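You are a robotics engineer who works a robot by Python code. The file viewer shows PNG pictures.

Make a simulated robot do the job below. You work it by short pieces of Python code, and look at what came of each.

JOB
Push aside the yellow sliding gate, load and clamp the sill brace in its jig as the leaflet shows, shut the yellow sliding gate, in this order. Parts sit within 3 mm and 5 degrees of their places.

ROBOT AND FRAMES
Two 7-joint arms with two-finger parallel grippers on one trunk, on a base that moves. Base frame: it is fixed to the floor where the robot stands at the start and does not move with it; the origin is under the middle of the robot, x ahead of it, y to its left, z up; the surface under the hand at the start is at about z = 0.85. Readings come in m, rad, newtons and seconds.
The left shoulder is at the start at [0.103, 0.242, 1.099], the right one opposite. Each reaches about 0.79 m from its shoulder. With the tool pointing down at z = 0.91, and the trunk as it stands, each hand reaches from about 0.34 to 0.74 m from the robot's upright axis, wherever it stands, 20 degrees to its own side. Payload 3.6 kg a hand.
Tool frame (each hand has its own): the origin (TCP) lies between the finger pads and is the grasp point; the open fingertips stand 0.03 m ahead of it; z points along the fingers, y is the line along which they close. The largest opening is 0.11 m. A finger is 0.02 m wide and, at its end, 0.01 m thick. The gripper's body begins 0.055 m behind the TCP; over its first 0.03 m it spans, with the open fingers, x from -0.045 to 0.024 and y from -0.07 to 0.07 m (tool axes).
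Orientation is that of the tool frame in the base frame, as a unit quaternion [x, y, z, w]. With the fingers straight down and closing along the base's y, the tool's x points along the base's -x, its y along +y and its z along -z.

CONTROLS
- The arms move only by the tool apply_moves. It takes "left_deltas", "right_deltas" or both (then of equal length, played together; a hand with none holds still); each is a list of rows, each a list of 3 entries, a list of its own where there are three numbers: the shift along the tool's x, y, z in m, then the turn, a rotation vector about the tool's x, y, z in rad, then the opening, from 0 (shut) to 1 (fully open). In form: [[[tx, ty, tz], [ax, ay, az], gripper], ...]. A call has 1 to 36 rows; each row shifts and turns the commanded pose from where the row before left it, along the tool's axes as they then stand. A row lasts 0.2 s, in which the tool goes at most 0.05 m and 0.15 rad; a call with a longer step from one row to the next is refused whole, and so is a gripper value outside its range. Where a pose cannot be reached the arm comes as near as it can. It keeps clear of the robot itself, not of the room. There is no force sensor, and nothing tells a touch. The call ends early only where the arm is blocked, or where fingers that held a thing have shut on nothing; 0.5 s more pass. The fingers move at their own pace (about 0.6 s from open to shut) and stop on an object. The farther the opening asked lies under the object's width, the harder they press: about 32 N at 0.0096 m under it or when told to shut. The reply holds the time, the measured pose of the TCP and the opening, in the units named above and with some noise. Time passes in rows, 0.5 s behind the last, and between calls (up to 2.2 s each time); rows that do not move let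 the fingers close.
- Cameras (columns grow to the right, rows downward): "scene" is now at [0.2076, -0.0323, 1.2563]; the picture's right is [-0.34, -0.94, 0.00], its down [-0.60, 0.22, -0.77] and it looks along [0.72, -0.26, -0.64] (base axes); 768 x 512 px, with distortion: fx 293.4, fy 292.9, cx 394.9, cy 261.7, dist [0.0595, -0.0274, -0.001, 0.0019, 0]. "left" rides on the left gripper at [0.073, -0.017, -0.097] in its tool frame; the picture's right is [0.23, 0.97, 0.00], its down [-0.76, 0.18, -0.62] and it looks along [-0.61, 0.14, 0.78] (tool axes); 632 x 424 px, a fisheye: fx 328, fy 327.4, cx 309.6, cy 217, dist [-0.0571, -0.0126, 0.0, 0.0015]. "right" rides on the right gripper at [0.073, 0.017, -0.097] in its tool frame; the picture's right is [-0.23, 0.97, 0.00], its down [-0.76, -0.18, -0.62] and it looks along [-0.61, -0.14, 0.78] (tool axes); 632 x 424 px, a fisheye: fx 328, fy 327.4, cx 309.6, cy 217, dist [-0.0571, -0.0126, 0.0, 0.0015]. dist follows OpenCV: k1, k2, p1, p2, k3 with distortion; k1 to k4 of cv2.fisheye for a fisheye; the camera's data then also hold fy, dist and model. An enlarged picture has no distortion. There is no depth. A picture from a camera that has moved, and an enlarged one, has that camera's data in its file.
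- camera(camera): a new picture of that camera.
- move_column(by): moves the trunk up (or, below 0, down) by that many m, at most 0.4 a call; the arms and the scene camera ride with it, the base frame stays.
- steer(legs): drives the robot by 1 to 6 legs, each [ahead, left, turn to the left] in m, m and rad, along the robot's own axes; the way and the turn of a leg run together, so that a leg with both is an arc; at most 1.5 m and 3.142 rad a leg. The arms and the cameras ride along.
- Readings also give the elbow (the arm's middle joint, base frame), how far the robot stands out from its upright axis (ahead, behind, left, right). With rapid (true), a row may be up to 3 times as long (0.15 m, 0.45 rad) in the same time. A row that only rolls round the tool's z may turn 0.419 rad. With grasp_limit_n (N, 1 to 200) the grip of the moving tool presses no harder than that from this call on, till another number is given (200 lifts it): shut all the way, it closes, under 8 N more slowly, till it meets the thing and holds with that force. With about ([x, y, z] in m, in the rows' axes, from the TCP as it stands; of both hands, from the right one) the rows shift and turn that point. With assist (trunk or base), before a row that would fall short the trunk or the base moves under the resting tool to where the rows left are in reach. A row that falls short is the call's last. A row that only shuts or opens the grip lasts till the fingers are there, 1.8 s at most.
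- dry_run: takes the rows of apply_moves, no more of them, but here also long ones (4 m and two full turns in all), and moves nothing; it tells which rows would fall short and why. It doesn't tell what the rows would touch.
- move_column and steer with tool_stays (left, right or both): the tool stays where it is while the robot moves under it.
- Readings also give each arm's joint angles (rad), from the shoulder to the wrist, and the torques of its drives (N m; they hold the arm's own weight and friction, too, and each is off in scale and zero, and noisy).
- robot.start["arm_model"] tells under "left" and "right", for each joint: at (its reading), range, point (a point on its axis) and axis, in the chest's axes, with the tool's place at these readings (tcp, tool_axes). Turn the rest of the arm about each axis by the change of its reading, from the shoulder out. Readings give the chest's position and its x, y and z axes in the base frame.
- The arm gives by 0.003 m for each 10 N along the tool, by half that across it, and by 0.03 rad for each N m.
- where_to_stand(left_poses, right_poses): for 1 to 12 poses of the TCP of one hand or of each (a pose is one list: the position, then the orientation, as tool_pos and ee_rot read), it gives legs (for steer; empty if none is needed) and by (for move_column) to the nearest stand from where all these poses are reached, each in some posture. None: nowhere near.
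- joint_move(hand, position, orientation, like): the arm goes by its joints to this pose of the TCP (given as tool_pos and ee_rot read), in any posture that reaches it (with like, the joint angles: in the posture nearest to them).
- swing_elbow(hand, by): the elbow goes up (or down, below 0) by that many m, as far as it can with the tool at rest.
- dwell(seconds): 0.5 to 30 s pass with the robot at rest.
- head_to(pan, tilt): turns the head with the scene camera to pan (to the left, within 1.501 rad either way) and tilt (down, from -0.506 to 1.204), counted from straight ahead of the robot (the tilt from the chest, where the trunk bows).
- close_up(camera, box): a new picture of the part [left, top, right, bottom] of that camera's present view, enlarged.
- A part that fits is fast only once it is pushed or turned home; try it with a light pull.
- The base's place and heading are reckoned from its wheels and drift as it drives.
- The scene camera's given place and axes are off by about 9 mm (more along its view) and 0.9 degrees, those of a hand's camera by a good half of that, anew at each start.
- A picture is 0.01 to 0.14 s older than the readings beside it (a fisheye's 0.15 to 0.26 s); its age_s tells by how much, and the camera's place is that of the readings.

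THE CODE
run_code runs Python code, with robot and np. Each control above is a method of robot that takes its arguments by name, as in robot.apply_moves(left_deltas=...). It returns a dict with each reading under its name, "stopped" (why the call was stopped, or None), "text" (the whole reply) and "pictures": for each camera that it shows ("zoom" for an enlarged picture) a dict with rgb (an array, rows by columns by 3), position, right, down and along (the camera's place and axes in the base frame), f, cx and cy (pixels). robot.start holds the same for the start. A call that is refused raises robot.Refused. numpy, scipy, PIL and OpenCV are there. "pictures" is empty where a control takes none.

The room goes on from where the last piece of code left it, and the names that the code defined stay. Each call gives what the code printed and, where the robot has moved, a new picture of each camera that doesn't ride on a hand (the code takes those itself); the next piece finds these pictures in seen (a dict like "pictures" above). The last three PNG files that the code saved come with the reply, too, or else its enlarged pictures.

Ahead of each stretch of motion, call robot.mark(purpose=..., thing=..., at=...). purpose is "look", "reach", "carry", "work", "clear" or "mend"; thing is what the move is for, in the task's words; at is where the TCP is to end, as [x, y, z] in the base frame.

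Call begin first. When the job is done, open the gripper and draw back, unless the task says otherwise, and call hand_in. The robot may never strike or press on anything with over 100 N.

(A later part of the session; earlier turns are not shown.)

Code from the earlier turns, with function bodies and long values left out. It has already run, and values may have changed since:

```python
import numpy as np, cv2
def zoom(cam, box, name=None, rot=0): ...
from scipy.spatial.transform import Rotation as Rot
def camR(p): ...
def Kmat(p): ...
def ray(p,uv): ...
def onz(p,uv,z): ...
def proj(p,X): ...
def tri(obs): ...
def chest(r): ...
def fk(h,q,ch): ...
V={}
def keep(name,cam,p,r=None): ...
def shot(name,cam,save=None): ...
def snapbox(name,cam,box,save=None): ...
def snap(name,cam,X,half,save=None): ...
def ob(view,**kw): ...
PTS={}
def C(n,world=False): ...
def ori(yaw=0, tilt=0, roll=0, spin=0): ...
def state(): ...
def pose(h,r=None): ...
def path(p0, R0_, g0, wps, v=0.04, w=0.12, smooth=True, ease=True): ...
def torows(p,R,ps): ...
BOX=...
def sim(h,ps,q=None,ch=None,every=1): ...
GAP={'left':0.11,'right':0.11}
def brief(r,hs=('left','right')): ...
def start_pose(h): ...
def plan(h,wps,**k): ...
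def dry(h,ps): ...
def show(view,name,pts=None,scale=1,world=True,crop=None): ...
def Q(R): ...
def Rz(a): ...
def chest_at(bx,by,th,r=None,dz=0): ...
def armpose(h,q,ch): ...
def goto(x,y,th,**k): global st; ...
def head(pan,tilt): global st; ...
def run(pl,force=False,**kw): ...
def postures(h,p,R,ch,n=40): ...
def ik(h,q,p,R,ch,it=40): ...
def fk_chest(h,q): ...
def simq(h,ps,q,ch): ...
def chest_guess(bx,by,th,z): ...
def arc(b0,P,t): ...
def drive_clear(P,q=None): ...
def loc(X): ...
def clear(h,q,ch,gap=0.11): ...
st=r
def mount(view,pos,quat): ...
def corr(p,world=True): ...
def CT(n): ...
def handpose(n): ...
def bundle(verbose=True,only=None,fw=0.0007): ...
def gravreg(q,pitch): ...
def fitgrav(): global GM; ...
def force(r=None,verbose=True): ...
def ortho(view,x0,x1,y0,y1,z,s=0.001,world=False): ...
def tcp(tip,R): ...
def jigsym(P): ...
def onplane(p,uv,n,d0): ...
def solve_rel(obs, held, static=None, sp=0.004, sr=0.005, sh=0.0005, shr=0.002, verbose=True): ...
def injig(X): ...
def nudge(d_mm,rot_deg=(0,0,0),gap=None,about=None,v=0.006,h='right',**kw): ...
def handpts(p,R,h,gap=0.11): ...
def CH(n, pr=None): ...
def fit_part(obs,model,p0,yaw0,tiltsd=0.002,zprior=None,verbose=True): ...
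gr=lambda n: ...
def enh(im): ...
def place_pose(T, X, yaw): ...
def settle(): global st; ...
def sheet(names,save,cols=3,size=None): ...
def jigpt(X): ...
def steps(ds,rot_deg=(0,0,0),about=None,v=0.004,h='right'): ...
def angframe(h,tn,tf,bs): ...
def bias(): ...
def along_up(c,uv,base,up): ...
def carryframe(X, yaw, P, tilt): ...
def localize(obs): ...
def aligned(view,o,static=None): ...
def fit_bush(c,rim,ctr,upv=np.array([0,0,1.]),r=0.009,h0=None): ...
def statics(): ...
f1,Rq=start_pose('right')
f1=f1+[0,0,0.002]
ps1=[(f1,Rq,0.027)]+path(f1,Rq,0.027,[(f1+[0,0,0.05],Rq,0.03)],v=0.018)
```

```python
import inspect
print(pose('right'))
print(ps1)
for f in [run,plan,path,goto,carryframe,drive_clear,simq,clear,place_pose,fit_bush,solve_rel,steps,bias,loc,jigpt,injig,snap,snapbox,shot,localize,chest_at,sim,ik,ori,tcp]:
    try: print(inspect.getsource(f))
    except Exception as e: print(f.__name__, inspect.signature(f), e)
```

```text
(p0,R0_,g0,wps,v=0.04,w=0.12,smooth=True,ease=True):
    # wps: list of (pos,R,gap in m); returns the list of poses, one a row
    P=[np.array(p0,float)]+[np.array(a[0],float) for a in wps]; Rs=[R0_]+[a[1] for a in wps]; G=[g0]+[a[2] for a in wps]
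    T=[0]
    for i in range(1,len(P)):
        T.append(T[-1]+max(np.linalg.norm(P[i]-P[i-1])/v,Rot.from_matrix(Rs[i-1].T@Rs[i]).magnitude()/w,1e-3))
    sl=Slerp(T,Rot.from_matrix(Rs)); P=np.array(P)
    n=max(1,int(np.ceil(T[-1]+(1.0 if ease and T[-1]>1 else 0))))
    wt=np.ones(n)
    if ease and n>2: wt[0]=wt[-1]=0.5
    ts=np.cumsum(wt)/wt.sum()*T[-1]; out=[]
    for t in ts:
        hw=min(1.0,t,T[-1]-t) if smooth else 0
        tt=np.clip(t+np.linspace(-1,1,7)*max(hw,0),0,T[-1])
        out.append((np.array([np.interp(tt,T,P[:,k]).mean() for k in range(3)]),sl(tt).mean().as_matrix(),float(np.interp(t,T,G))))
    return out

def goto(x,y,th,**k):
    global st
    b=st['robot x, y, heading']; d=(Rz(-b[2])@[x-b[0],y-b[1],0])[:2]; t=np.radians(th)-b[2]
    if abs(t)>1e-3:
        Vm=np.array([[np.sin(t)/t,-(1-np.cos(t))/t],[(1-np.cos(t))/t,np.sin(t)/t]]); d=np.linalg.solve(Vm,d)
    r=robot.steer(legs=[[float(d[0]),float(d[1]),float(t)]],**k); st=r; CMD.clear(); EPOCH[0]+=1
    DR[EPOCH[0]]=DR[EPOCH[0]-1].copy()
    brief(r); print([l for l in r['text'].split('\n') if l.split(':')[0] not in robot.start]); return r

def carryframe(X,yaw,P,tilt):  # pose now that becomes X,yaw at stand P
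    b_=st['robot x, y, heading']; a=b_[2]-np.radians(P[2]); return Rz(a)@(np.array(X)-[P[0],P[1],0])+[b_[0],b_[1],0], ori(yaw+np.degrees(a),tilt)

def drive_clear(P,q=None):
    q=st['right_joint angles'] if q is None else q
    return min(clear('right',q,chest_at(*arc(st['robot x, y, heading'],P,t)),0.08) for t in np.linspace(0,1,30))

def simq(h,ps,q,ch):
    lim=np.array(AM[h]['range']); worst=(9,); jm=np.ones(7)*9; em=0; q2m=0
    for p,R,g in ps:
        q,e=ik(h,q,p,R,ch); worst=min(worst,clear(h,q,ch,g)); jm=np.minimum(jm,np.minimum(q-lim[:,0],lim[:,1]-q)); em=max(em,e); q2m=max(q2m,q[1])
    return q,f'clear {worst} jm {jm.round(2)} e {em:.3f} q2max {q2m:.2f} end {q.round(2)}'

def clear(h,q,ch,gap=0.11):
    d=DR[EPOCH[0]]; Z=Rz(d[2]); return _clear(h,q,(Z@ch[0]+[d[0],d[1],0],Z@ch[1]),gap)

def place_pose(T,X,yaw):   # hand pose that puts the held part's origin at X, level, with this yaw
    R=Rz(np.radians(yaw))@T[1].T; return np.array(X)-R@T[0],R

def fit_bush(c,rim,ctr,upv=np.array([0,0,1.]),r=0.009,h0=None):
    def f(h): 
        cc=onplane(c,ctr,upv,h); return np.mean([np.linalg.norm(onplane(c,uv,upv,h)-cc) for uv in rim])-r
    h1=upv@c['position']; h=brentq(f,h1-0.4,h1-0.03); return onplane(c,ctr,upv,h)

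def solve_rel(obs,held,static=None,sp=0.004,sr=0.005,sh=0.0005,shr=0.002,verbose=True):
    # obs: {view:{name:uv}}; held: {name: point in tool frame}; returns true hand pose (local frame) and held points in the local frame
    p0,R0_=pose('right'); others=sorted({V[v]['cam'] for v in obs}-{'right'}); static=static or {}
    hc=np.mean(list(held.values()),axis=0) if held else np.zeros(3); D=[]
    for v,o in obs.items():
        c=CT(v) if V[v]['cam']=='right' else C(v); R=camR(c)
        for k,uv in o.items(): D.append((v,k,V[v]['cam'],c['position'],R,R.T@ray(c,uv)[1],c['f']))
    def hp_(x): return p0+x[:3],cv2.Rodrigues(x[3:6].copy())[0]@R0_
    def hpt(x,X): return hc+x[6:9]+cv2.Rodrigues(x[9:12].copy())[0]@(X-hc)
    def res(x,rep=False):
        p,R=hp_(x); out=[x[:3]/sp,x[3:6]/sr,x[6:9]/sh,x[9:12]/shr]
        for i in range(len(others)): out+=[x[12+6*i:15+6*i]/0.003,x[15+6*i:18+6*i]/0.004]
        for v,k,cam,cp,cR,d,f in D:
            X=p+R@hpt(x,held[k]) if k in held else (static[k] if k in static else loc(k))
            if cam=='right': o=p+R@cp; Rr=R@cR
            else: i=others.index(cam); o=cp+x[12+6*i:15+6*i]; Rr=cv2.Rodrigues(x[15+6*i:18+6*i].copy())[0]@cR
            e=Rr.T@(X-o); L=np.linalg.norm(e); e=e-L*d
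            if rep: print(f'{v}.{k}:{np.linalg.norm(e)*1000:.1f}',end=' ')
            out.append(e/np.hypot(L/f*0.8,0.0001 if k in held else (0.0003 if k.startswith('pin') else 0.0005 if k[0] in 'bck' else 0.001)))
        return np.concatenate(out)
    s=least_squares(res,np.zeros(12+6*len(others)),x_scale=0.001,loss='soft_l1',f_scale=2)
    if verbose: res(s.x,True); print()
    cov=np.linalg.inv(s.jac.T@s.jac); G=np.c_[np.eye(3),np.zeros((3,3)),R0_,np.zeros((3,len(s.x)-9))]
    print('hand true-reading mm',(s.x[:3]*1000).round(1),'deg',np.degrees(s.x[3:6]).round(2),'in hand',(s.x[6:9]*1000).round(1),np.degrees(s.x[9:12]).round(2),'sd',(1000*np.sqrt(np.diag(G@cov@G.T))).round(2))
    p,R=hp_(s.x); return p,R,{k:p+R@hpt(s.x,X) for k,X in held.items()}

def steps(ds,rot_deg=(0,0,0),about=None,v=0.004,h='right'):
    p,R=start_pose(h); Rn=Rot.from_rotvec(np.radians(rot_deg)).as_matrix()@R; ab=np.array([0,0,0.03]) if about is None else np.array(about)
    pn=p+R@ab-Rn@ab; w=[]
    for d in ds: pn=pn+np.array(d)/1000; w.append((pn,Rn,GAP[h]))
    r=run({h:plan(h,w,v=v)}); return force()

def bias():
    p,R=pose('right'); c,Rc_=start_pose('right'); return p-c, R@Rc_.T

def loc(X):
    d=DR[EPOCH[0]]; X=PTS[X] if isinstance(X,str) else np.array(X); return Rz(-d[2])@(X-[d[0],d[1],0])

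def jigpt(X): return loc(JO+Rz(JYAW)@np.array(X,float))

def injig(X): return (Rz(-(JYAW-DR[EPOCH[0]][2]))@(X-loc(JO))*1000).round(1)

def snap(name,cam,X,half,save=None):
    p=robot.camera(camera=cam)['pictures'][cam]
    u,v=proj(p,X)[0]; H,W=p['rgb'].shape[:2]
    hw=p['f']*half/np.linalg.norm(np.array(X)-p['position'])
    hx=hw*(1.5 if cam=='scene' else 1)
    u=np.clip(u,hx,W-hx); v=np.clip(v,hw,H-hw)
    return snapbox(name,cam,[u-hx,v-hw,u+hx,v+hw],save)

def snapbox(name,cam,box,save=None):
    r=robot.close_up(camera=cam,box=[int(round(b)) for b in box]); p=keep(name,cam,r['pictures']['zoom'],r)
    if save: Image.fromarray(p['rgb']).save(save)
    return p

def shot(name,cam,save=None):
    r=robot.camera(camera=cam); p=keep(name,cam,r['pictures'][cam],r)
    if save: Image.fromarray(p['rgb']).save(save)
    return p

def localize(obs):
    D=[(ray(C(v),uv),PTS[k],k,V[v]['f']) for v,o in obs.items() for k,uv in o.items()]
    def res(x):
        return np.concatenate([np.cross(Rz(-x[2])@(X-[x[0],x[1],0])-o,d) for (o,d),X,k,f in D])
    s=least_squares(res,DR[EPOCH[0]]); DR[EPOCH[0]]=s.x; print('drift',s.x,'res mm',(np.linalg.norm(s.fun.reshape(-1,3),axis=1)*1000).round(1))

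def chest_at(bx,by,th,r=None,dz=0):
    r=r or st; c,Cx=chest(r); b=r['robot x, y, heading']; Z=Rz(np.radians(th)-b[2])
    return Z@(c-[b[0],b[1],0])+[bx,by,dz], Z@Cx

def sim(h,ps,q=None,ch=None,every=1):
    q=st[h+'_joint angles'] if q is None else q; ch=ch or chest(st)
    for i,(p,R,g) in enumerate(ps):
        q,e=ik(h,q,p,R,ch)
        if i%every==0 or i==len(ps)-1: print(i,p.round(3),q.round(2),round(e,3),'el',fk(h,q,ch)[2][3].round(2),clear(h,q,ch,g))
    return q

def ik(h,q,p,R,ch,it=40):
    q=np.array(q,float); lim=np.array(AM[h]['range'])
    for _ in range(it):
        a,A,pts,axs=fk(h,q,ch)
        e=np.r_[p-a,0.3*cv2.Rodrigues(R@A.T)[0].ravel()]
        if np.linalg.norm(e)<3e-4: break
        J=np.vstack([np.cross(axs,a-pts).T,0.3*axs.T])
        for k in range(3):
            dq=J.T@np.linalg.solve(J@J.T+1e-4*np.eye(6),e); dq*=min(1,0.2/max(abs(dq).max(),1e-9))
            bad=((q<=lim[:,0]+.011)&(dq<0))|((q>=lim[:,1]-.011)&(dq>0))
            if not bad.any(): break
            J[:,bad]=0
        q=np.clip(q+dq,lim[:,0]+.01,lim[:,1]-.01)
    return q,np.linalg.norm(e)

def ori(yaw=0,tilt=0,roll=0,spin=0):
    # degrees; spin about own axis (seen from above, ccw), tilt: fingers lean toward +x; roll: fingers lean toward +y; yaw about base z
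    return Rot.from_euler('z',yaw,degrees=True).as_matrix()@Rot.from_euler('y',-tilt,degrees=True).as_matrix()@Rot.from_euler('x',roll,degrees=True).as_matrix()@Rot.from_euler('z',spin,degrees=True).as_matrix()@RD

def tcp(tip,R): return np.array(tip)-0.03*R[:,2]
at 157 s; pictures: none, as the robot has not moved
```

```python
print(pose('right'))
for p in ps1: print(p[0].round(4),p[2])
print(BOX)
print({k:v.round(4) for k,v in PTS.items()})
```

```text
(array([ 0.6063, -0.2388,  0.9612]), array([[ 0.5454, -0.8191, -0.1779],
       [-0.779 , -0.5737,  0.253 ],
       [-0.3092,  0.0006, -0.951 ]]))
[ 0.6037 -0.2419  0.9627] 0.027
[ 0.6037 -0.2419  0.971 ] 0.0275
[ 0.6037 -0.2419  0.9877] 0.028499999999999998
[ 0.6037 -0.2419  1.0044] 0.0295
[ 0.6037 -0.2419  1.0127] 0.03
{'gate': [[0.437, -1.05, 0.86], [0.467, -0.465, 1.272]], 'wallL': [[0.47, 0.053, 0.85], [0.92, 0.059, 1.272]], 'wallR': [[0.47, -0.515, 0.85], [0.92, -0.485, 1.272]], 'back': [[0.89, -0.515, 0.85], [0.92, 0.063, 1.272]], 'leafTop': [[0.47, 0.1, 1.03], [0.535, 0.53, 1.118]], 'leafMid': [[0.42, 0.1, 0.94], [0.535, 0.53, 1.03]], 'leafLow': [[0.365, 0.1, 0.85], [0.57, 0.53, 0.94]], 'handle': [[0.383, -0.492, 0.98], [0.44, -0.468, 1.165]], 'wall': [[0.93, -2, 0], [1.0, 2, 2.5]], 'rack': [[-1.0, -1.2, 0], [0.085, -0.64, 1.9]], 'armL': [[0.66, -0.17500000000000002, 0.92], [0.7, -0.159, 0.997]], 'postL': [[0.668, -0.185, 0.85], [0.707, -0.14900000000000002, 0.942]], 'ballL': [[0.7, -0.183, 0.92], [0.802, -0.15100000000000002, 0.972]], 'armR': [[0.66, -0.28900000000000003, 0.92], [0.7, -0.273, 0.997]], 'postR': [[0.668, -0.29900000000000004, 0.85], [0.707, -0.263, 0.942]], 'ballR': [[0.7, -0.29700000000000004, 0.92], [0.802, -0.265, 0.972]], 'wallLtop': [[0.47, 0.037, 1.25], [0.92, 0.063, 1.272]], 'wallLbot':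 [[0.47, 0.046, 0.85], [0.92, 0.066, 0.872]], 'postFL': [[0.467, 0.033, 0.85], [0.5, 0.063, 1.272]], 'strut': [[0.45, 0.4, 0.85], [0.56, 0.53, 1.0]], 'leaf2': [[0.68, 0.66, 0.85], [0.92, 1.1, 1.13]]}
{'abf': array([ 0.4222, -0.3904,  0.8477]), 'abl': array([ 0.409 , -0.344 ,  0.8477]), 'ang': array([ 0.3967, -0.3726,  0.8478]), 'atf': array([ 0.3845, -0.3996,  0.8859]), 'atn': array([ 0.3723, -0.3549,  0.8845]), 'bFL': array([ 0.5639, -0.0657,  0.8644]), 'gbl': array([0.4447, 0.0646, 0.8672]), 'hat': array([0.3885, 0.0021, 0.8753]), 'hfl': array([0.4209, 0.0309, 0.8477]), 'hfr': array([ 0.4027, -0.0385,  0.8477]), 'hnl': array([0.3745, 0.0427, 0.8477]), 'hnr': array([ 0.3565, -0.0266,  0.8477]), 'lbl': array([0.374 , 0.5413, 0.8325]), 'lbr': array([0.3714, 0.103 , 0.8505]), 'ltl': array([0.4932, 0.4906, 1.1288]), 'ltr': array([0.5228, 0.1034, 1.1122]), 'tfl': array([0.4159, 0.0135, 0.8753]), 'tfr': array([ 0.407 , -0.021 ,  0.8758]), 'tnl': array([0.3697, 0.025 , 0.8747]), 'tnr': array([ 0.361 , -0.0089,  0.8752]), 'bBL': array([ 0.7126, -0.0648,  0.8644]), 'bBR': array([ 0.7147, -0.3835,  0.8644]), 'bFR': array([ 0.5659, -0.3844,  0.8644]), 'ballL': array([ 0.7842, -0.1671,  0.9546]), 'ballR': array([ 0.7849, -0.2803,  0.9546]), 'bu1': array([0.7789, 0.0173, 0.8559]), 'bu2': array([ 0.7702, -0.064 ,  0.8559]), 'cBL': array([ 0.729 , -0.0477,  0.8593]), 'cBR': array([ 0.7313, -0.4003,  0.8593]), 'cFL': array([ 0.5479, -0.0488,  0.8593]), 'cFR': array([ 0.5502, -0.4015,  0.8593]), 'kLfl': array([ 0.6376, -0.1075,  0.8902]), 'kLfr': array([ 0.638 , -0.1804,  0.8902]), 'kLnl': array([ 0.5992, -0.1076,  0.8902]), 'kLnr': array([ 0.5997, -0.1807,  0.8902]), 'kRfl': array([ 0.6386, -0.2688,  0.8902]), 'kRfr': array([ 0.6391, -0.3416,  0.8902]), 'kRnl': array([ 0.6003, -0.2689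,  0.8902]), 'kRnr': array([ 0.6008, -0.342 ,  0.8902]), 'pinL': array([ 0.6185, -0.1289,  0.9156]), 'pinM': array([ 0.6191, -0.2247,  0.9423]), 'pinR': array([ 0.6198, -0.3206,  0.9156]), 'a2h': array([0.7321, 0.3828, 0.8477]), 'a2tf': array([0.7596, 0.3709, 0.8838]), 'a2tn': array([0.7143, 0.3588, 0.8838]), 'chF': array([0.8697, 0.294 , 0.8478]), 'chFL': array([0.8976, 0.3216, 0.8631]), 'chFR': array([0.8999, 0.2686, 0.8622]), 'chM': array([0.7741, 0.2906, 0.8477]), 'a2bf': array([0.7503, 0.4082, 0.8478]), 'a2bn': array([0.7037, 0.396 , 0.8477]), 'chN': array([0.6788, 0.2871, 0.8477]), 'bu3': array([0.6615, 0.4586, 0.858 ])}
at 157 s; pictures: none, as the robot has not moved
```

```python
shot('S80','scene','a.png'); snap('S80z','scene',jigpt([0.04,0,0.03]),0.14,'b.png'); shot('R80','right','c.png')
```

```text
at 157 s; pictures: a.png, b.png, c.png
```

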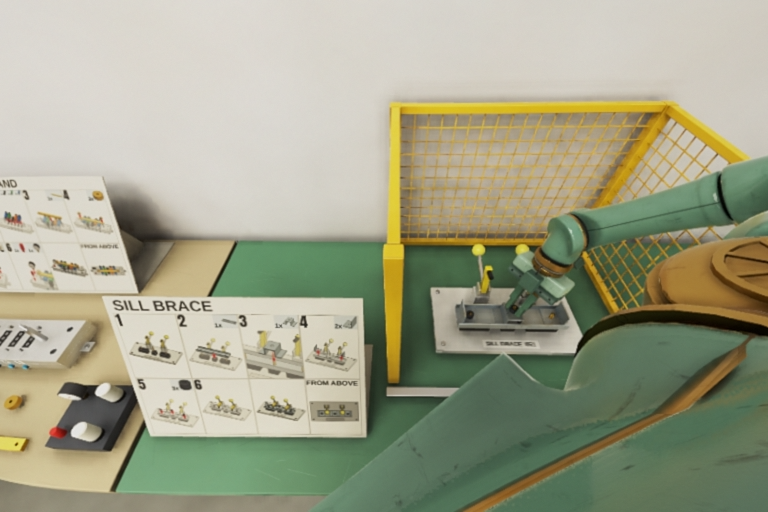

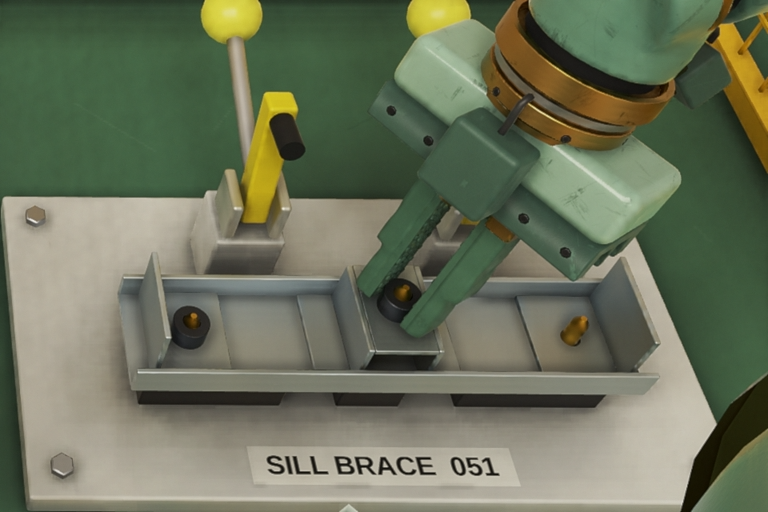

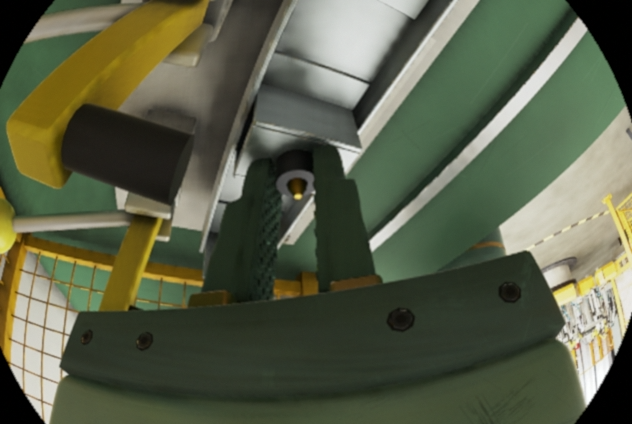

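```python
q0=np.array(st['right_joint angles'])
p0,R0_=start_pose('right'); print(p0,GAP)
for P in [(0.06,0.39,50),(0.065,0.38,55),(0.075,0.34,60),(0.085,0.30,65)]:
  for yaw,tilt in [(-90,0),(-110,0),(-70,0)]:
    pc,Rc=carryframe([0.68,0.42,1.37],yaw,P,tilt)
    ps=path(ps1[0][0],R0_,0.027,[(ps1[-1][0],R0_,0.03),([0.63,-0.2,1.10],ori(-200,12),0.035),(pc,Rc,0.04)],v=0.04,w=0.14)
    q,t=simq('right',ps,q0,chest(st)); print(P,yaw,len(ps),t); print('   drive',drive_clear(P,q))
    B=loc('bu3'); R=ori(yaw,tilt)
    ps2=path([0.68,0.42,1.37],R,0.04,[(tcp(B+[0,0,0.04],R),R,0.04),(tcp(B-[0,0,0.007],R),R,0.04)])
    q2,t=simq('right',ps2,q,chest_at(*P)); print('   ',t)
```

```text
[ 0.6037 -0.2419  0.9607] {'left': 0.11, 'right': 0.0}
(0.06, 0.39, 50) -90 19 clear (0.031, 'armL', 'hand') jm [0.99 0.82 0.63 0.56 0.29 0.2  1.54] e 0.000 q2max 1.74 end [ 1.97  1.16 -1.5   1.48 -2.57  2.66 -1.46]
   drive (0.068, 'wallL', 'hand')
    clear (0.017, 'leafTop', 'fore') jm [1.08 1.27 1.13 0.83 0.32 0.26 1.6 ] e 0.000 q2max 1.25 end [ 0.77  0.87 -1.24  1.15 -2.27  1.25 -0.76]
(0.06, 0.39, 50) -110 17 clear (0.032, 'armL', 'hand') jm [1.01 0.82 0.63 0.56 0.27 0.18 1.83] e 0.000 q2max 1.74 end [ 1.96  1.16 -1.47  1.48 -2.59  2.68 -1.13]
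   drive (0.068, 'wallL', 'hand')
    clear (0.014, 'leafTop', 'fore') jm [1.09 1.26 1.15 0.83 0.3  0.24 1.94] e 0.000 q2max 1.24 end [ 0.74  0.86 -1.19  1.15 -2.3   1.27 -0.43]
(0.06, 0.39, 50) -70 22 clear (0.032, 'armL', 'hand') jm [0.97 0.82 0.63 0.56 0.32 0.22 1.2 ] e 0.000 q2max 1.74 end [ 1.99  1.16 -1.52  1.48 -2.54  2.64 -1.8 ]
   drive (0.068, 'wallL', 'hand')
    clear (0.019, 'leafTop', 'fore') jm [1.05 1.28 1.1  0.83 0.35 0.28 1.27] e 0.000 q2max 1.25 end [ 0.79  0.87 -1.3   1.15 -2.24  1.22 -1.1 ]
(0.065, 0.38, 55) -90 19 clear (0.032, 'armL', 'hand') jm [1.01 0.82 0.63 0.56 0.15 0.05 1.46] e 0.000 q2max 1.74 end [ 1.96  1.28 -1.44  1.57 -2.71  2.81 -1.54]
   drive (0.068, 'wallL', 'hand')
    clear (0.03, 'leafTop', 'fore') jm [1.12 1.19 1.22 0.75 0.2  0.13 1.55] e 0.000 q2max 1.38 end [ 0.69  0.98 -1.21  1.25 -2.25  1.2  -0.66]
(0.065, 0.38, 55) -110 16 clear (0.031, 'armL', 'hand') jm [1.02 0.82 0.63 0.56 0.14 0.04 1.8 ] e 0.000 q2max 1.74 end [ 1.95  1.28 -1.42  1.57 -2.72  2.83 -1.2 ]
   drive (0.068, 'wallL', 'hand')
    clear (0.027, 'leafTop', 'fore') jm [1.14 1.19 1.24 0.75 0.18 0.11 1.88] e 0.000 q2max 1.37 end [ 0.66  0.97 -1.17  1.25 -2.27  1.22 -0.33]
(0.065, 0.38, 55) -70 21 clear (0.031, 'armL', 'hand') jm [0.99 0.82 0.63 0.56 0.17 0.07 1.13] e 0.000 q2max 1.74 end [ 1.97  1.28 -1.45  1.57 -2.69  2.8  -1.87]
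   drive (0.068, 'wallL', 'hand')
    clear (0.03, 'leafLow', 'hand') jm [1.11 1.19 1.2  0.75 0.22 0.14 1.21] e 0.000 q2max 1.38 end [ 0.71  0.98 -1.26  1.25 -2.22  1.18 -1.  ]
(0.075, 0.34, 60) -90 18 clear (0.032, 'armL', 'hand') jm [0.99 0.82 0.63 0.55 0.12 0.01 1.52] e 0.000 q2max 1.74 end [ 1.97  1.32 -1.44  1.61 -2.73  2.85 -1.48]
   drive (0.067, 'postFL', 'upper')
    clear (0.035, 'leafLow', 'hand') jm [1.13 1.14 1.23 0.71 0.19 0.1  1.61] e 0.000 q2max 1.42 end [ 0.71  1.02 -1.28  1.29 -2.21  1.15 -0.54]
(0.075, 0.34, 60) -110 15 clear (0.031, 'armL', 'hand') jm [0.99 0.82 0.63 0.55 0.13 0.01 1.83] e 0.000 q2max 1.74 end [ 1.98  1.32 -1.44  1.61 -2.73  2.85 -1.13]
   drive (0.067, 'postFL', 'upper')
    clear (0.03, 'leafLow', 'hand') jm [1.13 1.14 1.23 0.71 0.19 0.1  1.96] e 0.000 q2max 1.42 end [ 0.71  1.02 -1.28  1.29 -2.21  1.15 -0.19]
(0.075, 0.34, 60) -70 20 clear (0.031, 'armL', 'hand') jm [0.99 0.82 0.63 0.55 0.13 0.01 1.17] e 0.000 q2max 1.74 end [ 1.97  1.32 -1.44  1.61 -2.73  2.85 -1.83]
   drive (0.067, 'postFL', 'upper')
    clear (0.03, 'leafLow', 'hand') jm [1.13 1.14 1.23 0.71 0.19 0.1  1.27] e 0.000 q2max 1.42 end [ 0.71  1.02 -1.28  1.29 -2.21  1.15 -0.89]
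(0.085, 0.3, 65) -90 17 clear (0.031, 'armL', 'hand') jm [0.93 0.82 0.63 0.55 0.13 0.01 1.61] e 0.000 q2max 1.74 end [ 2.03  1.35 -1.5   1.64 -2.71  2.85 -1.39]
   drive (0.064, 'postFL', 'upper')
    clear (0.035, 'leafLow', 'hand') jm [1.07 1.1  1.09 0.68 0.22 0.11 1.71] e 0.000 q2max 1.47 end [ 0.81  1.06 -1.48  1.31 -2.11  1.06 -0.4 ]
(0.085, 0.3, 65) -110 15 clear (0.032, 'armL', 'hand') jm [0.93 0.82 0.63 0.55 0.13 0.01 1.83] e 0.000 q2max 1.74 end [ 2.04  1.35 -1.5   1.64 -2.71  2.85 -1.04]
   drive (0.064, 'postFL', 'upper')
    clear (0.03, 'leafLow', 'hand') jm [1.06 1.1  1.08 0.68 0.22 0.11 2.06] e 0.000 q2max 1.47 end [ 0.82  1.06 -1.49  1.31 -2.1   1.05 -0.05]
(0.085, 0.3, 65) -70 20 clear (0.032, 'armL', 'hand') jm [0.93 0.82 0.63 0.55 0.14 0.01 1.26] e 0.000 q2max 1.74 end [ 2.03  1.35 -1.5   1.64 -2.72  2.85 -1.74]
   drive (0.064, 'postFL', 'upper')
    clear (0.03, 'leafLow', 'hand') jm [1.07 1.1  1.09 0.68 0.22 0.11 1.36] e 0.000 q2max 1.47 end [ 0.81  1.06 -1.47  1.31 -2.11  1.06 -0.75]
at 157 s; pictures: none, as the robot has not moved
```

```python
def lean(R,az,deg): # fingers lean toward azimuth az
    return Rot.from_rotvec(np.radians(deg)*np.array([np.sin(np.radians(az)),-np.cos(np.radians(az)),0])).as_matrix()@R
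for P in [(0.065,0.38,55),(0.07,0.36,58),(0.075,0.34,60),(0.085,0.30,65)]:
  for yaw,tilt,ln in [(-90,0,20),(-90,0,30)]:
    pc,Rc=carryframe([0.67,0.44,1.37],yaw,P,tilt); Rc=lean(Rc,25,ln)
    ps=path(ps1[0][0],R0_,0.027,[(ps1[-1][0],R0_,0.03),([0.63,-0.2,1.10],ori(-200,12),0.035),(pc,Rc,0.04)],v=0.04,w=0.14)
    q,t=simq('right',ps,q0,chest(st)); print(P,yaw,ln,pc.round(3),len(ps),t); print('   drive',drive_clear(P,q))
    B=loc('bu3'); R=ori(yaw,tilt); a,A=fk('right',q,chest_at(*P))[:2]
    ps2=path(a,A,0.04,[(tcp(B+[0,0,0.2],R),R,0.04),(tcp(B+[0,0,0.04],R),R,0.04),(tcp(B-[0,0,0.007],R),R,0.04)])
    q2,t=simq('right',ps2,q,chest_at(*P)); print('   ',t, 'leg',np.hypot(P[0]-0.34,P[1]-0.48).round(3))
```

```text
(0.065, 0.38, 55) -90 20 [ 0.728 -0.11   1.37 ] 19 clear (0.031, 'armL', 'hand') jm [1.3  0.82 0.63 0.48 0.41 0.56 1.83] e 0.000 q2max 1.74 end [ 1.67  1.4  -1.08  1.86 -2.45  2.3  -1.02]
   drive (0.055, 'wallL', 'hand')
    clear (0.035, 'leafLow', 'hand') jm [1.35 1.12 1.19 0.6  0.45 0.62 2.03] e 0.000 q2max 1.44 end [ 0.78  0.99 -1.37  1.25 -2.16  1.13 -0.62] leg 0.293
(0.065, 0.38, 55) -90 30 [ 0.728 -0.11   1.37 ] 20 clear (0.032, 'armL', 'hand') jm [1.38 0.82 0.63 0.41 0.5  0.83 1.83] e 0.000 q2max 1.74 end [ 1.59  1.5  -1.02  2.   -2.35  2.02 -0.83]
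   drive (0.051, 'wallLtop', 'hand')
    clear (0.035, 'leafLow', 'hand') jm [1.41 1.05 1.15 0.5  0.53 0.87 2.2 ] e 0.000 q2max 1.51 end [ 0.81  1.   -1.42  1.25 -2.14  1.11 -0.61] leg 0.293
(0.07, 0.36, 58) -90 20 [ 0.722 -0.12   1.37 ] 19 clear (0.032, 'armL', 'hand') jm [1.33 0.82 0.63 0.47 0.42 0.56 1.83] e 0.000 q2max 1.74 end [ 1.64  1.43 -1.04  1.89 -2.44  2.31 -0.98]
   drive (0.056, 'postFL', 'upper')
    clear (0.035, 'leafLow', 'hand') jm [1.38 1.08 1.18 0.57 0.46 0.62 2.07] e 0.000 q2max 1.48 end [ 0.77  1.02 -1.39  1.28 -2.15  1.11 -0.55] leg 0.295
(0.07, 0.36, 58) -90 30 [ 0.722 -0.12   1.37 ] 19 clear (0.031, 'armL', 'hand') jm [1.4  0.82 0.63 0.4  0.53 0.84 1.83] e 0.000 q2max 1.74 end [ 1.56  1.53 -0.99  2.02 -2.33  2.02 -0.78]
   drive (0.051, 'wallLtop', 'hand')
    clear (0.035, 'leafLow', 'hand') jm [1.43 1.01 1.13 0.48 0.55 0.88 2.25] e 0.000 q2max 1.55 end [ 0.8   1.03 -1.44  1.28 -2.13  1.09 -0.54] leg 0.295
(0.075, 0.34, 60) -90 20 [ 0.72 -0.12  1.37] 19 clear (0.032, 'armL', 'hand') jm [1.33 0.82 0.63 0.47 0.42 0.55 1.83] e 0.000 q2max 1.74 end [ 1.64  1.43 -1.04  1.89 -2.44  2.31 -0.94]
   drive (0.056, 'wallL', 'hand')
    clear (0.035, 'leafLow', 'hand') jm [1.38 1.08 1.17 0.56 0.46 0.62 2.11] e 0.000 q2max 1.49 end [ 0.77  1.03 -1.39  1.29 -2.15  1.11 -0.51] leg 0.3
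(0.075, 0.34, 60) -90 30 [ 0.72 -0.12  1.37] 19 clear (0.031, 'armL', 'hand') jm [1.4  0.82 0.63 0.39 0.53 0.84 1.83] e 0.000 q2max 1.74 end [ 1.56  1.54 -0.99  2.02 -2.33  2.02 -0.74]
   drive (0.052, 'wallLtop', 'hand')
    clear (0.035, 'leafLow', 'hand') jm [1.44 1.01 1.13 0.47 0.56 0.88 2.29] e 0.000 q2max 1.56 end [ 0.8   1.03 -1.44  1.29 -2.13  1.09 -0.5 ] leg 0.3
(0.085, 0.3, 65) -90 20 [ 0.716 -0.13   1.37 ] 18 clear (0.032, 'armL', 'hand') jm [1.36 0.82 0.63 0.46 0.43 0.55 1.83] e 0.000 q2max 1.74 end [ 1.6   1.47 -1.    1.91 -2.43  2.31 -0.87]
   drive (0.055, 'postFL', 'upper')
    clear (0.035, 'leafLow', 'hand') jm [1.41 1.04 1.15 0.55 0.47 0.62 2.18] e 0.000 q2max 1.52 end [ 0.77  1.05 -1.41  1.31 -2.14  1.08 -0.41] leg 0.312
(0.085, 0.3, 65) -90 30 [ 0.716 -0.13   1.37 ] 18 clear (0.031, 'armL', 'hand') jm [1.42 0.82 0.63 0.39 0.56 0.86 1.83] e 0.000 q2max 1.74 end [ 1.54  1.58 -0.97  2.04 -2.3   2.   -0.66]
   drive (0.053, 'wallLtop', 'hand')
    clear (0.035, 'leafLow', 'hand') jm [1.45 0.97 1.1  0.46 0.58 0.9  2.36] e 0.000 q2max 1.60 end [ 0.8   1.06 -1.46  1.31 -2.11  1.06 -0.4 ] leg 0.312
at 157 s; pictures: none, as the robot has not moved
```

```python
robot.mark(purpose='clear',thing='bushing on the middle pin',at=[float(x) for x in ps1[-1][0]])
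run({'right':ps1})
snap('S81z','scene',jigpt([0.0,0,0.03]),0.10,'b.png')
P=(0.07,0.36,58)
pc,Rc=carryframe([0.67,0.44,1.38],-90,P,0); Rc=lean(Rc,25,25)
ps=plan('right',[([0.63,-0.2,1.10],ori(-200,12),0.035),(pc,Rc,0.04)],v=0.04,w=0.14)
q,t=simq('right',ps,st['right_joint angles'],chest(st)); print(t, drive_clear(P,q)); dry('right',ps)
```

```text
t 158.2 stopped None base [0.1373, 0.035, 0.621] chest [0.1455, 0.0381, 1.3791]
right [0.6065, -0.2415, 1.0139] [0.876, -0.456, -0.138, -0.071] gap 0.0306 
  q [1.157, 1.745, -1.843, 1.838, -1.559, 1.009, 1.173] 
  tq [4.99, 7.88, 4.94, 0.19, 0.28, 0.1, -0.09] elbow [0.4618, -0.4177, 1.3826]
  err mm [2.8 0.4 1.2] deg [-0.22 -0.17  0.08]
["right joints allow a turn about the tool's z of: [1.745, -4.189]"]
clear (0.03, 'armL', 'hand') jm [1.39 0.82 0.76 0.43 0.44 0.63 1.87] e 0.000 q2max 1.75 end [ 1.58  1.46 -0.95  1.94 -2.42  2.23 -0.92] (0.055, 'postFL', 'upper')
every row is in reach
at 158 s; pictures: scene, b.png
```

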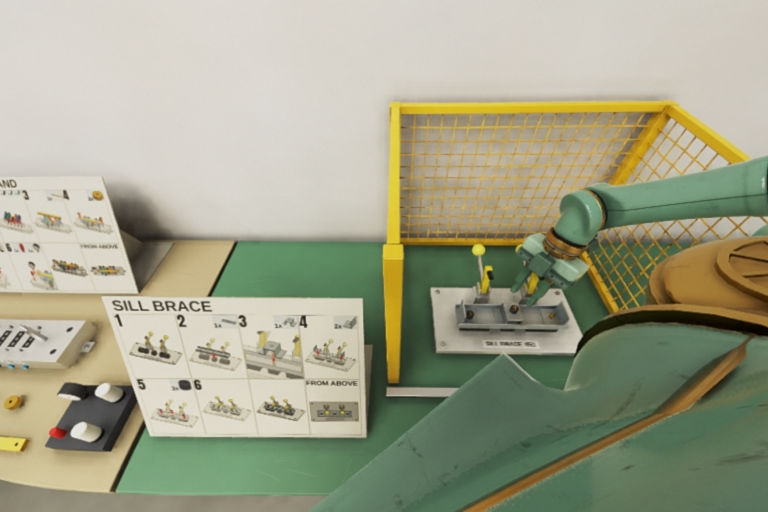

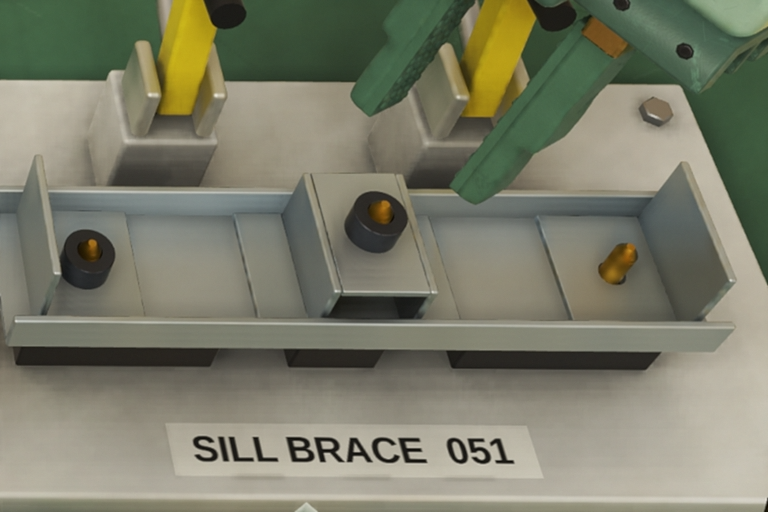

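```python
shot('R81','right','c.png'); V['R81']['hp']=pose('right')
robot.mark(purpose='reach',thing='third bushing',at=[float(x) for x in loc('bu3')+[0,0,0.023]])
run({'right':ps})
print(drive_clear(P))
shot('S82','scene'); snap('S82z','scene',jigpt([0.09,0,0.04]),0.12,'b.png')
snap('S82L','scene',jigpt([0.10,0.057,0.05]),0.085,'a.png');snap('S82R','scene',jigpt([0.10,-0.057,0.05]),0.085)
print(pose('left'), st['left_elbow'] if 'left_elbow' in st else [k for k in st])
```

```text
t 162.3 stopped None base [0.1373, 0.035, 0.621] chest [0.1457, 0.0382, 1.3789]
right [0.7243, -0.1182, 1.3781] [0.811, 0.543, 0.214, 0.032] gap 0.0399 
  q [1.667, 1.463, -1.049, 1.93, -2.402, 2.206, -0.911] 
  tq [10.18, -1.75, 6.56, -0.53, -0.16, -0.36, -0.09] elbow [0.5244, -0.363, 1.3971]
  err mm [ 1.8  1.7 -1.9] deg [0.1  0.05 0.05]
["right joints allow a turn about the tool's z of: [4.189, -2.094]"]
(0.056, 'postFL', 'upper')
(array([0.2525, 0.2954, 1.6107]), array([[-0.8011, -0.5878,  0.1128],
       [-0.585 ,  0.8088,  0.0598],
       [-0.1264, -0.0181, -0.9918]])) [0.0115, 0.4004, 1.6516]
at 162 s; pictures: scene, c.png, b.png, a.png
```

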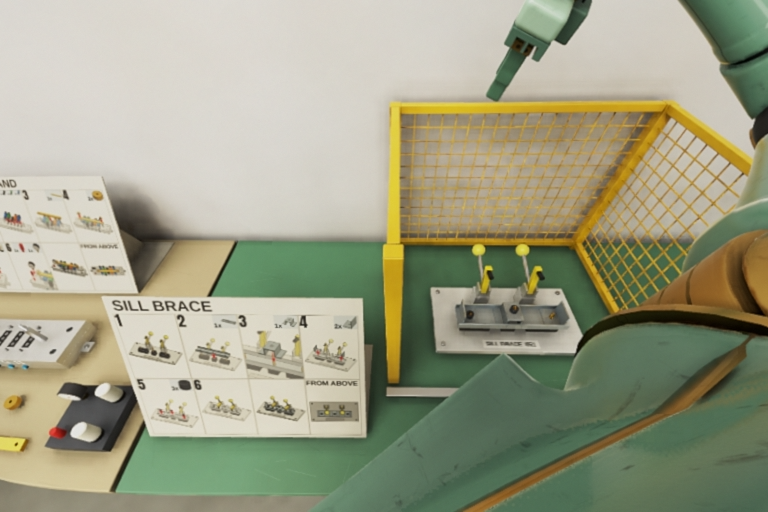

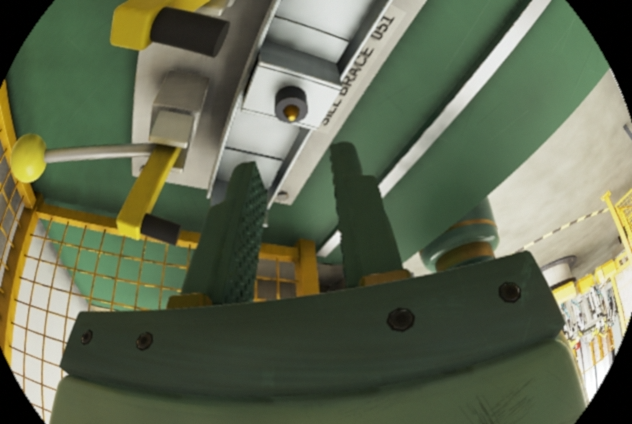

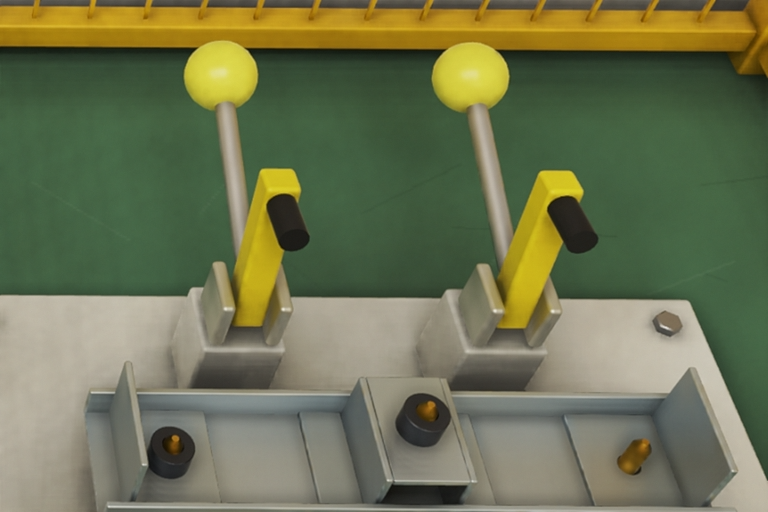

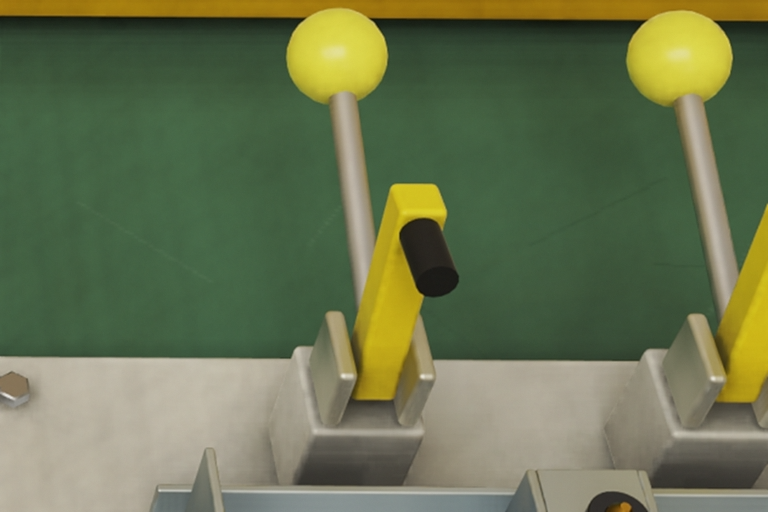

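```python
goto(*P)
shot('S83','scene'); show('S83','a.png',[PTS[k] for k in ['bu3','bFL','bBL','ballL','ballR','ltl','ltr','lbl','lbr']],scale=2)
```

```text
t 164.9 stopped None base [0.0716, 0.3453, 1.017] chest [0.0741, 0.3549, 1.3797]
left [0.0745, 0.6327, 1.6117] [-0.489, 0.87, 0.025, 0.059] gap 0.1099 
  q [2.897, 0.524, -1.798, 1.545, -1.562, 2.543, -3.03] 
  tq [6.69, -1.5, 2.99, -4.34, -0.02, -0.04, -0.05] elbow [-0.1887, 0.641, 1.6477]
right [0.6694, 0.4341, 1.3797] [0.69, 0.691, 0.216, -0.01] gap 0.0399 
  q [1.663, 1.463, -1.047, 1.932, -2.4, 2.203, -0.908] 
  tq [9.72, -0.51, 6.34, -0.58, -0.12, -0.45, -0.05] elbow [0.5805, 0.1323, 1.3991]
[]
at 165 s; pictures: scene, a.png
```

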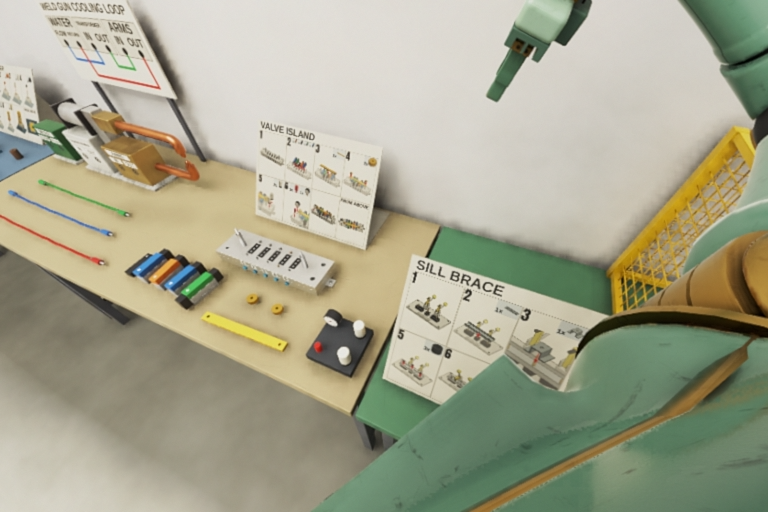

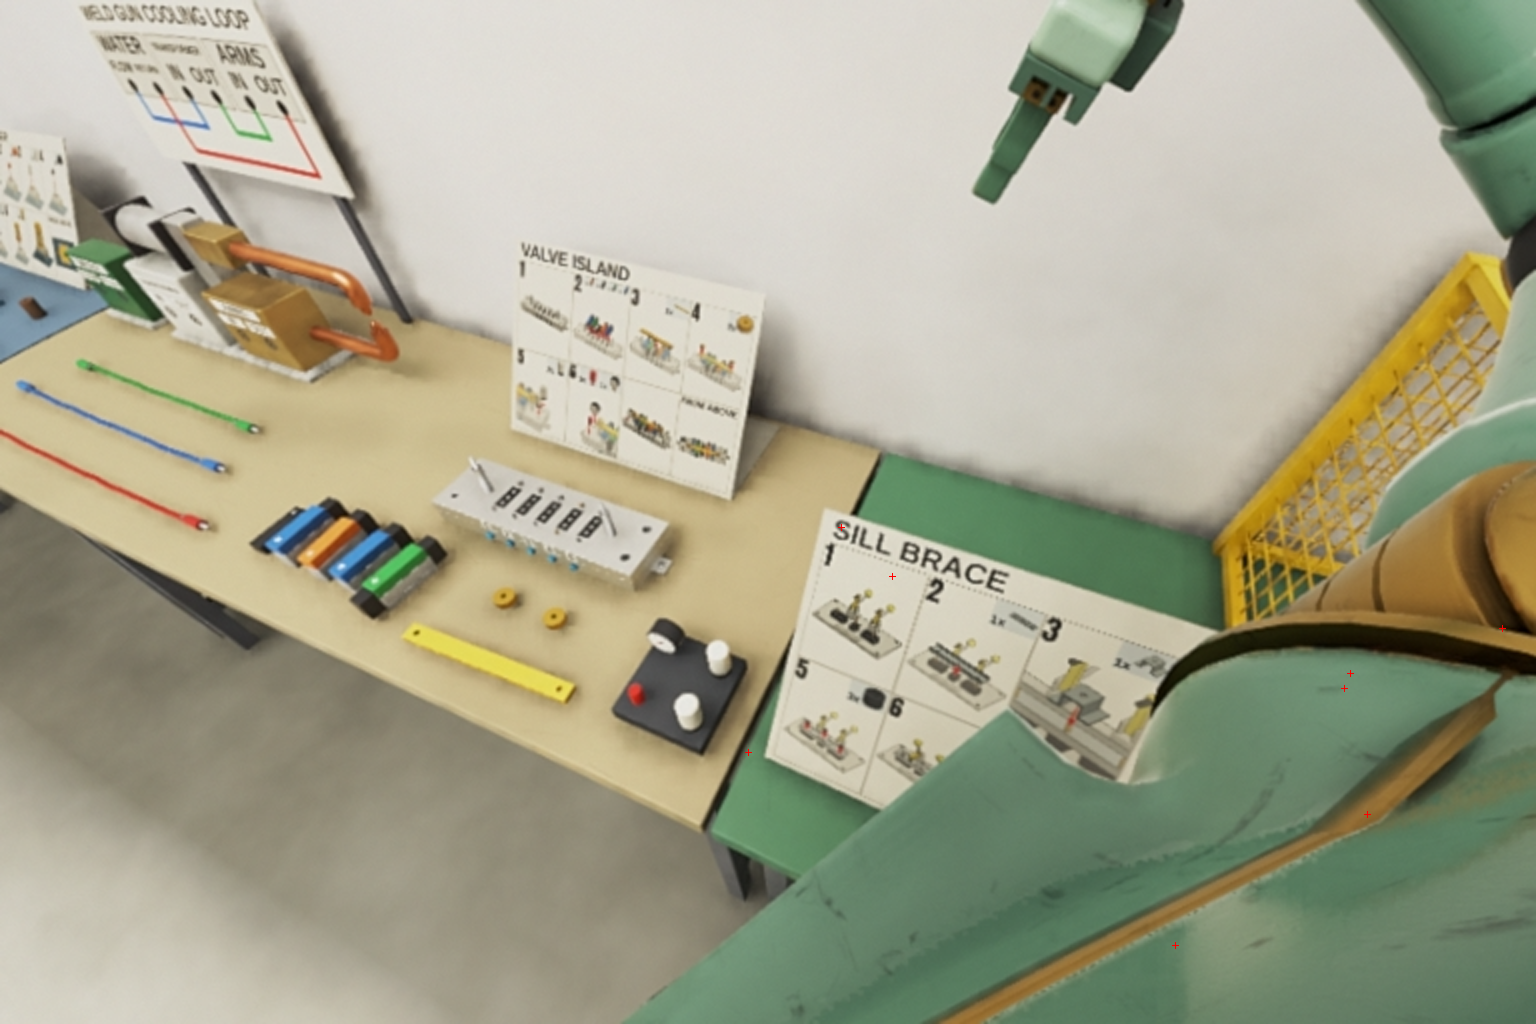

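```python
shot('R83','right'); show('R83','a.png',[PTS[k] for k in ['bu3','bFL','bBL','ballL','ballR','ltl','ltr','lbl','lbr']],scale=2)
```

```text
at 165 s; pictures: a.png
```

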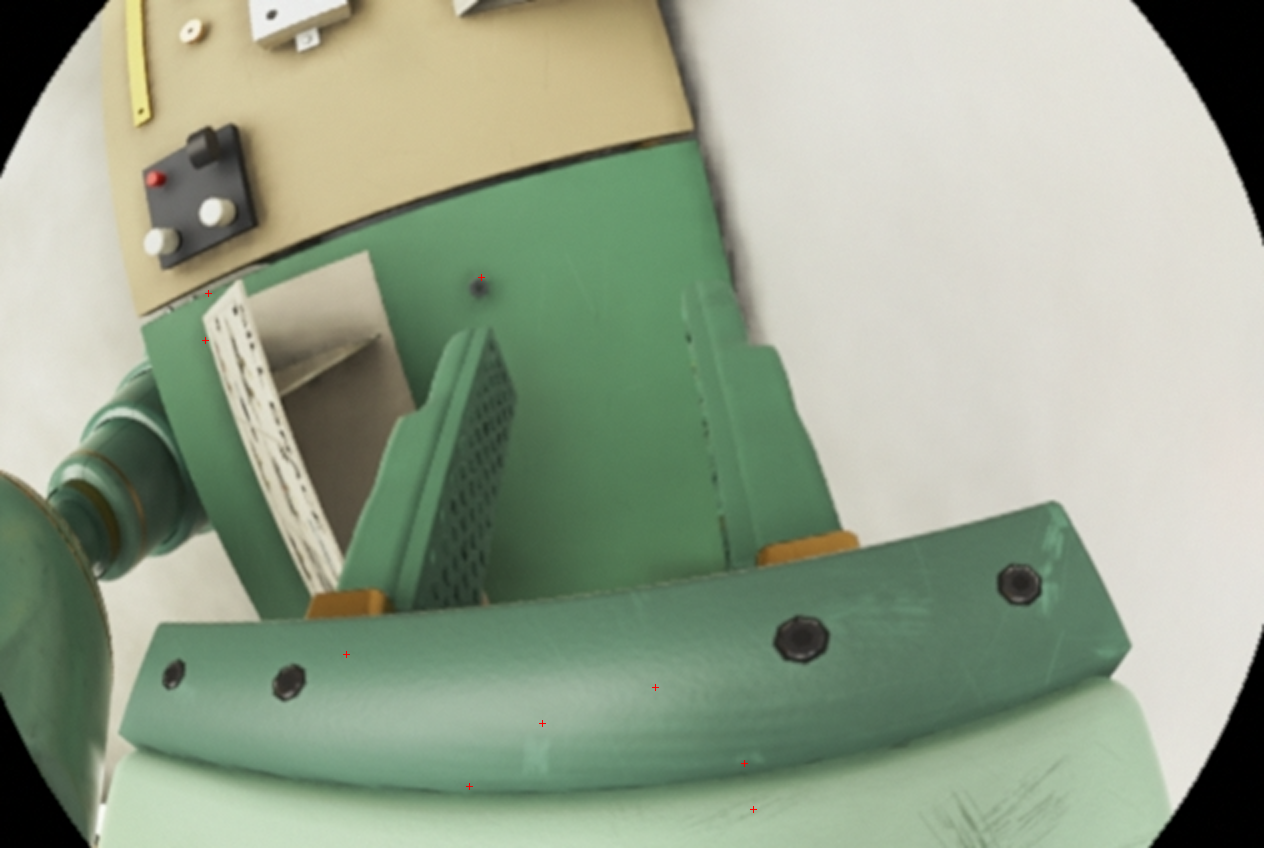

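```python
c=C('R83'); B=onz(c,(479/2,287/2),0.857); print(B, loc('bu3'))
print('leaf top-left',tri([(C('S83'),(825/2,508/2)),(c,(241/2,281/2))]) if True else 0)
print('foot',onz(c,(368/2,251/2),0.85))
snap('R83z','right',B,0.05,'a.png')
R=ori(-90,0)
ps=plan('right',[(tcp(B+[0,0,0.2],R),R,0.04),(tcp(B+[0,0,0.04],R),R,0.04)])
q=sim('right',ps,every=2); dry('right',ps)
```

```text
[0.6537 0.4359 0.857 ] [0.6582 0.4449 0.858 ]
leaf top-left (array([0.5192, 0.5036, 1.1139]), [0.00027056511545279593, 0.0002705651154527572])
foot [0.5594 0.5053 0.85  ]
0 [0.668 0.434 1.361] [ 1.62  1.47 -1.06  1.94 -2.37  2.16 -0.87] 0.0 el [0.58 0.13 1.39] (0.085, 'wallLtop', 'upper')
2 [0.664 0.435 1.285] [ 1.47  1.51 -1.15  1.98 -2.29  1.97 -0.75] 0.0 el [0.58 0.12 1.39] (0.073, 'wallLtop', 'upper')
4 [0.66  0.435 1.21 ] [ 1.35  1.49 -1.24  1.95 -2.24  1.81 -0.67] 0.0 el [0.58 0.13 1.37] (0.068, 'wallLtop', 'upper')
6 [0.656 0.436 1.135] [ 1.23  1.42 -1.33  1.87 -2.21  1.68 -0.62] 0.0 el [0.59 0.14 1.36] (0.068, 'wallLtop', 'upper')
8 [0.654 0.436 1.059] [ 1.11  1.33 -1.4   1.74 -2.19  1.53 -0.57] 0.0 el [0.59 0.17 1.33] (0.066, 'leafTop', 'hand')
10 [0.654 0.436 0.984] [ 0.97  1.23 -1.44  1.6  -2.18  1.32 -0.51] 0.0 el [0.59 0.19 1.31] (0.056, 'strut', 'hand')
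12 [0.654 0.436 0.927] [ 0.88  1.13 -1.46  1.45 -2.16  1.18 -0.5 ] 0.0 el [0.58 0.21 1.28] (0.041, 'strut', 'hand')
every row is in reach
at 165 s; pictures: scene, a.png
```

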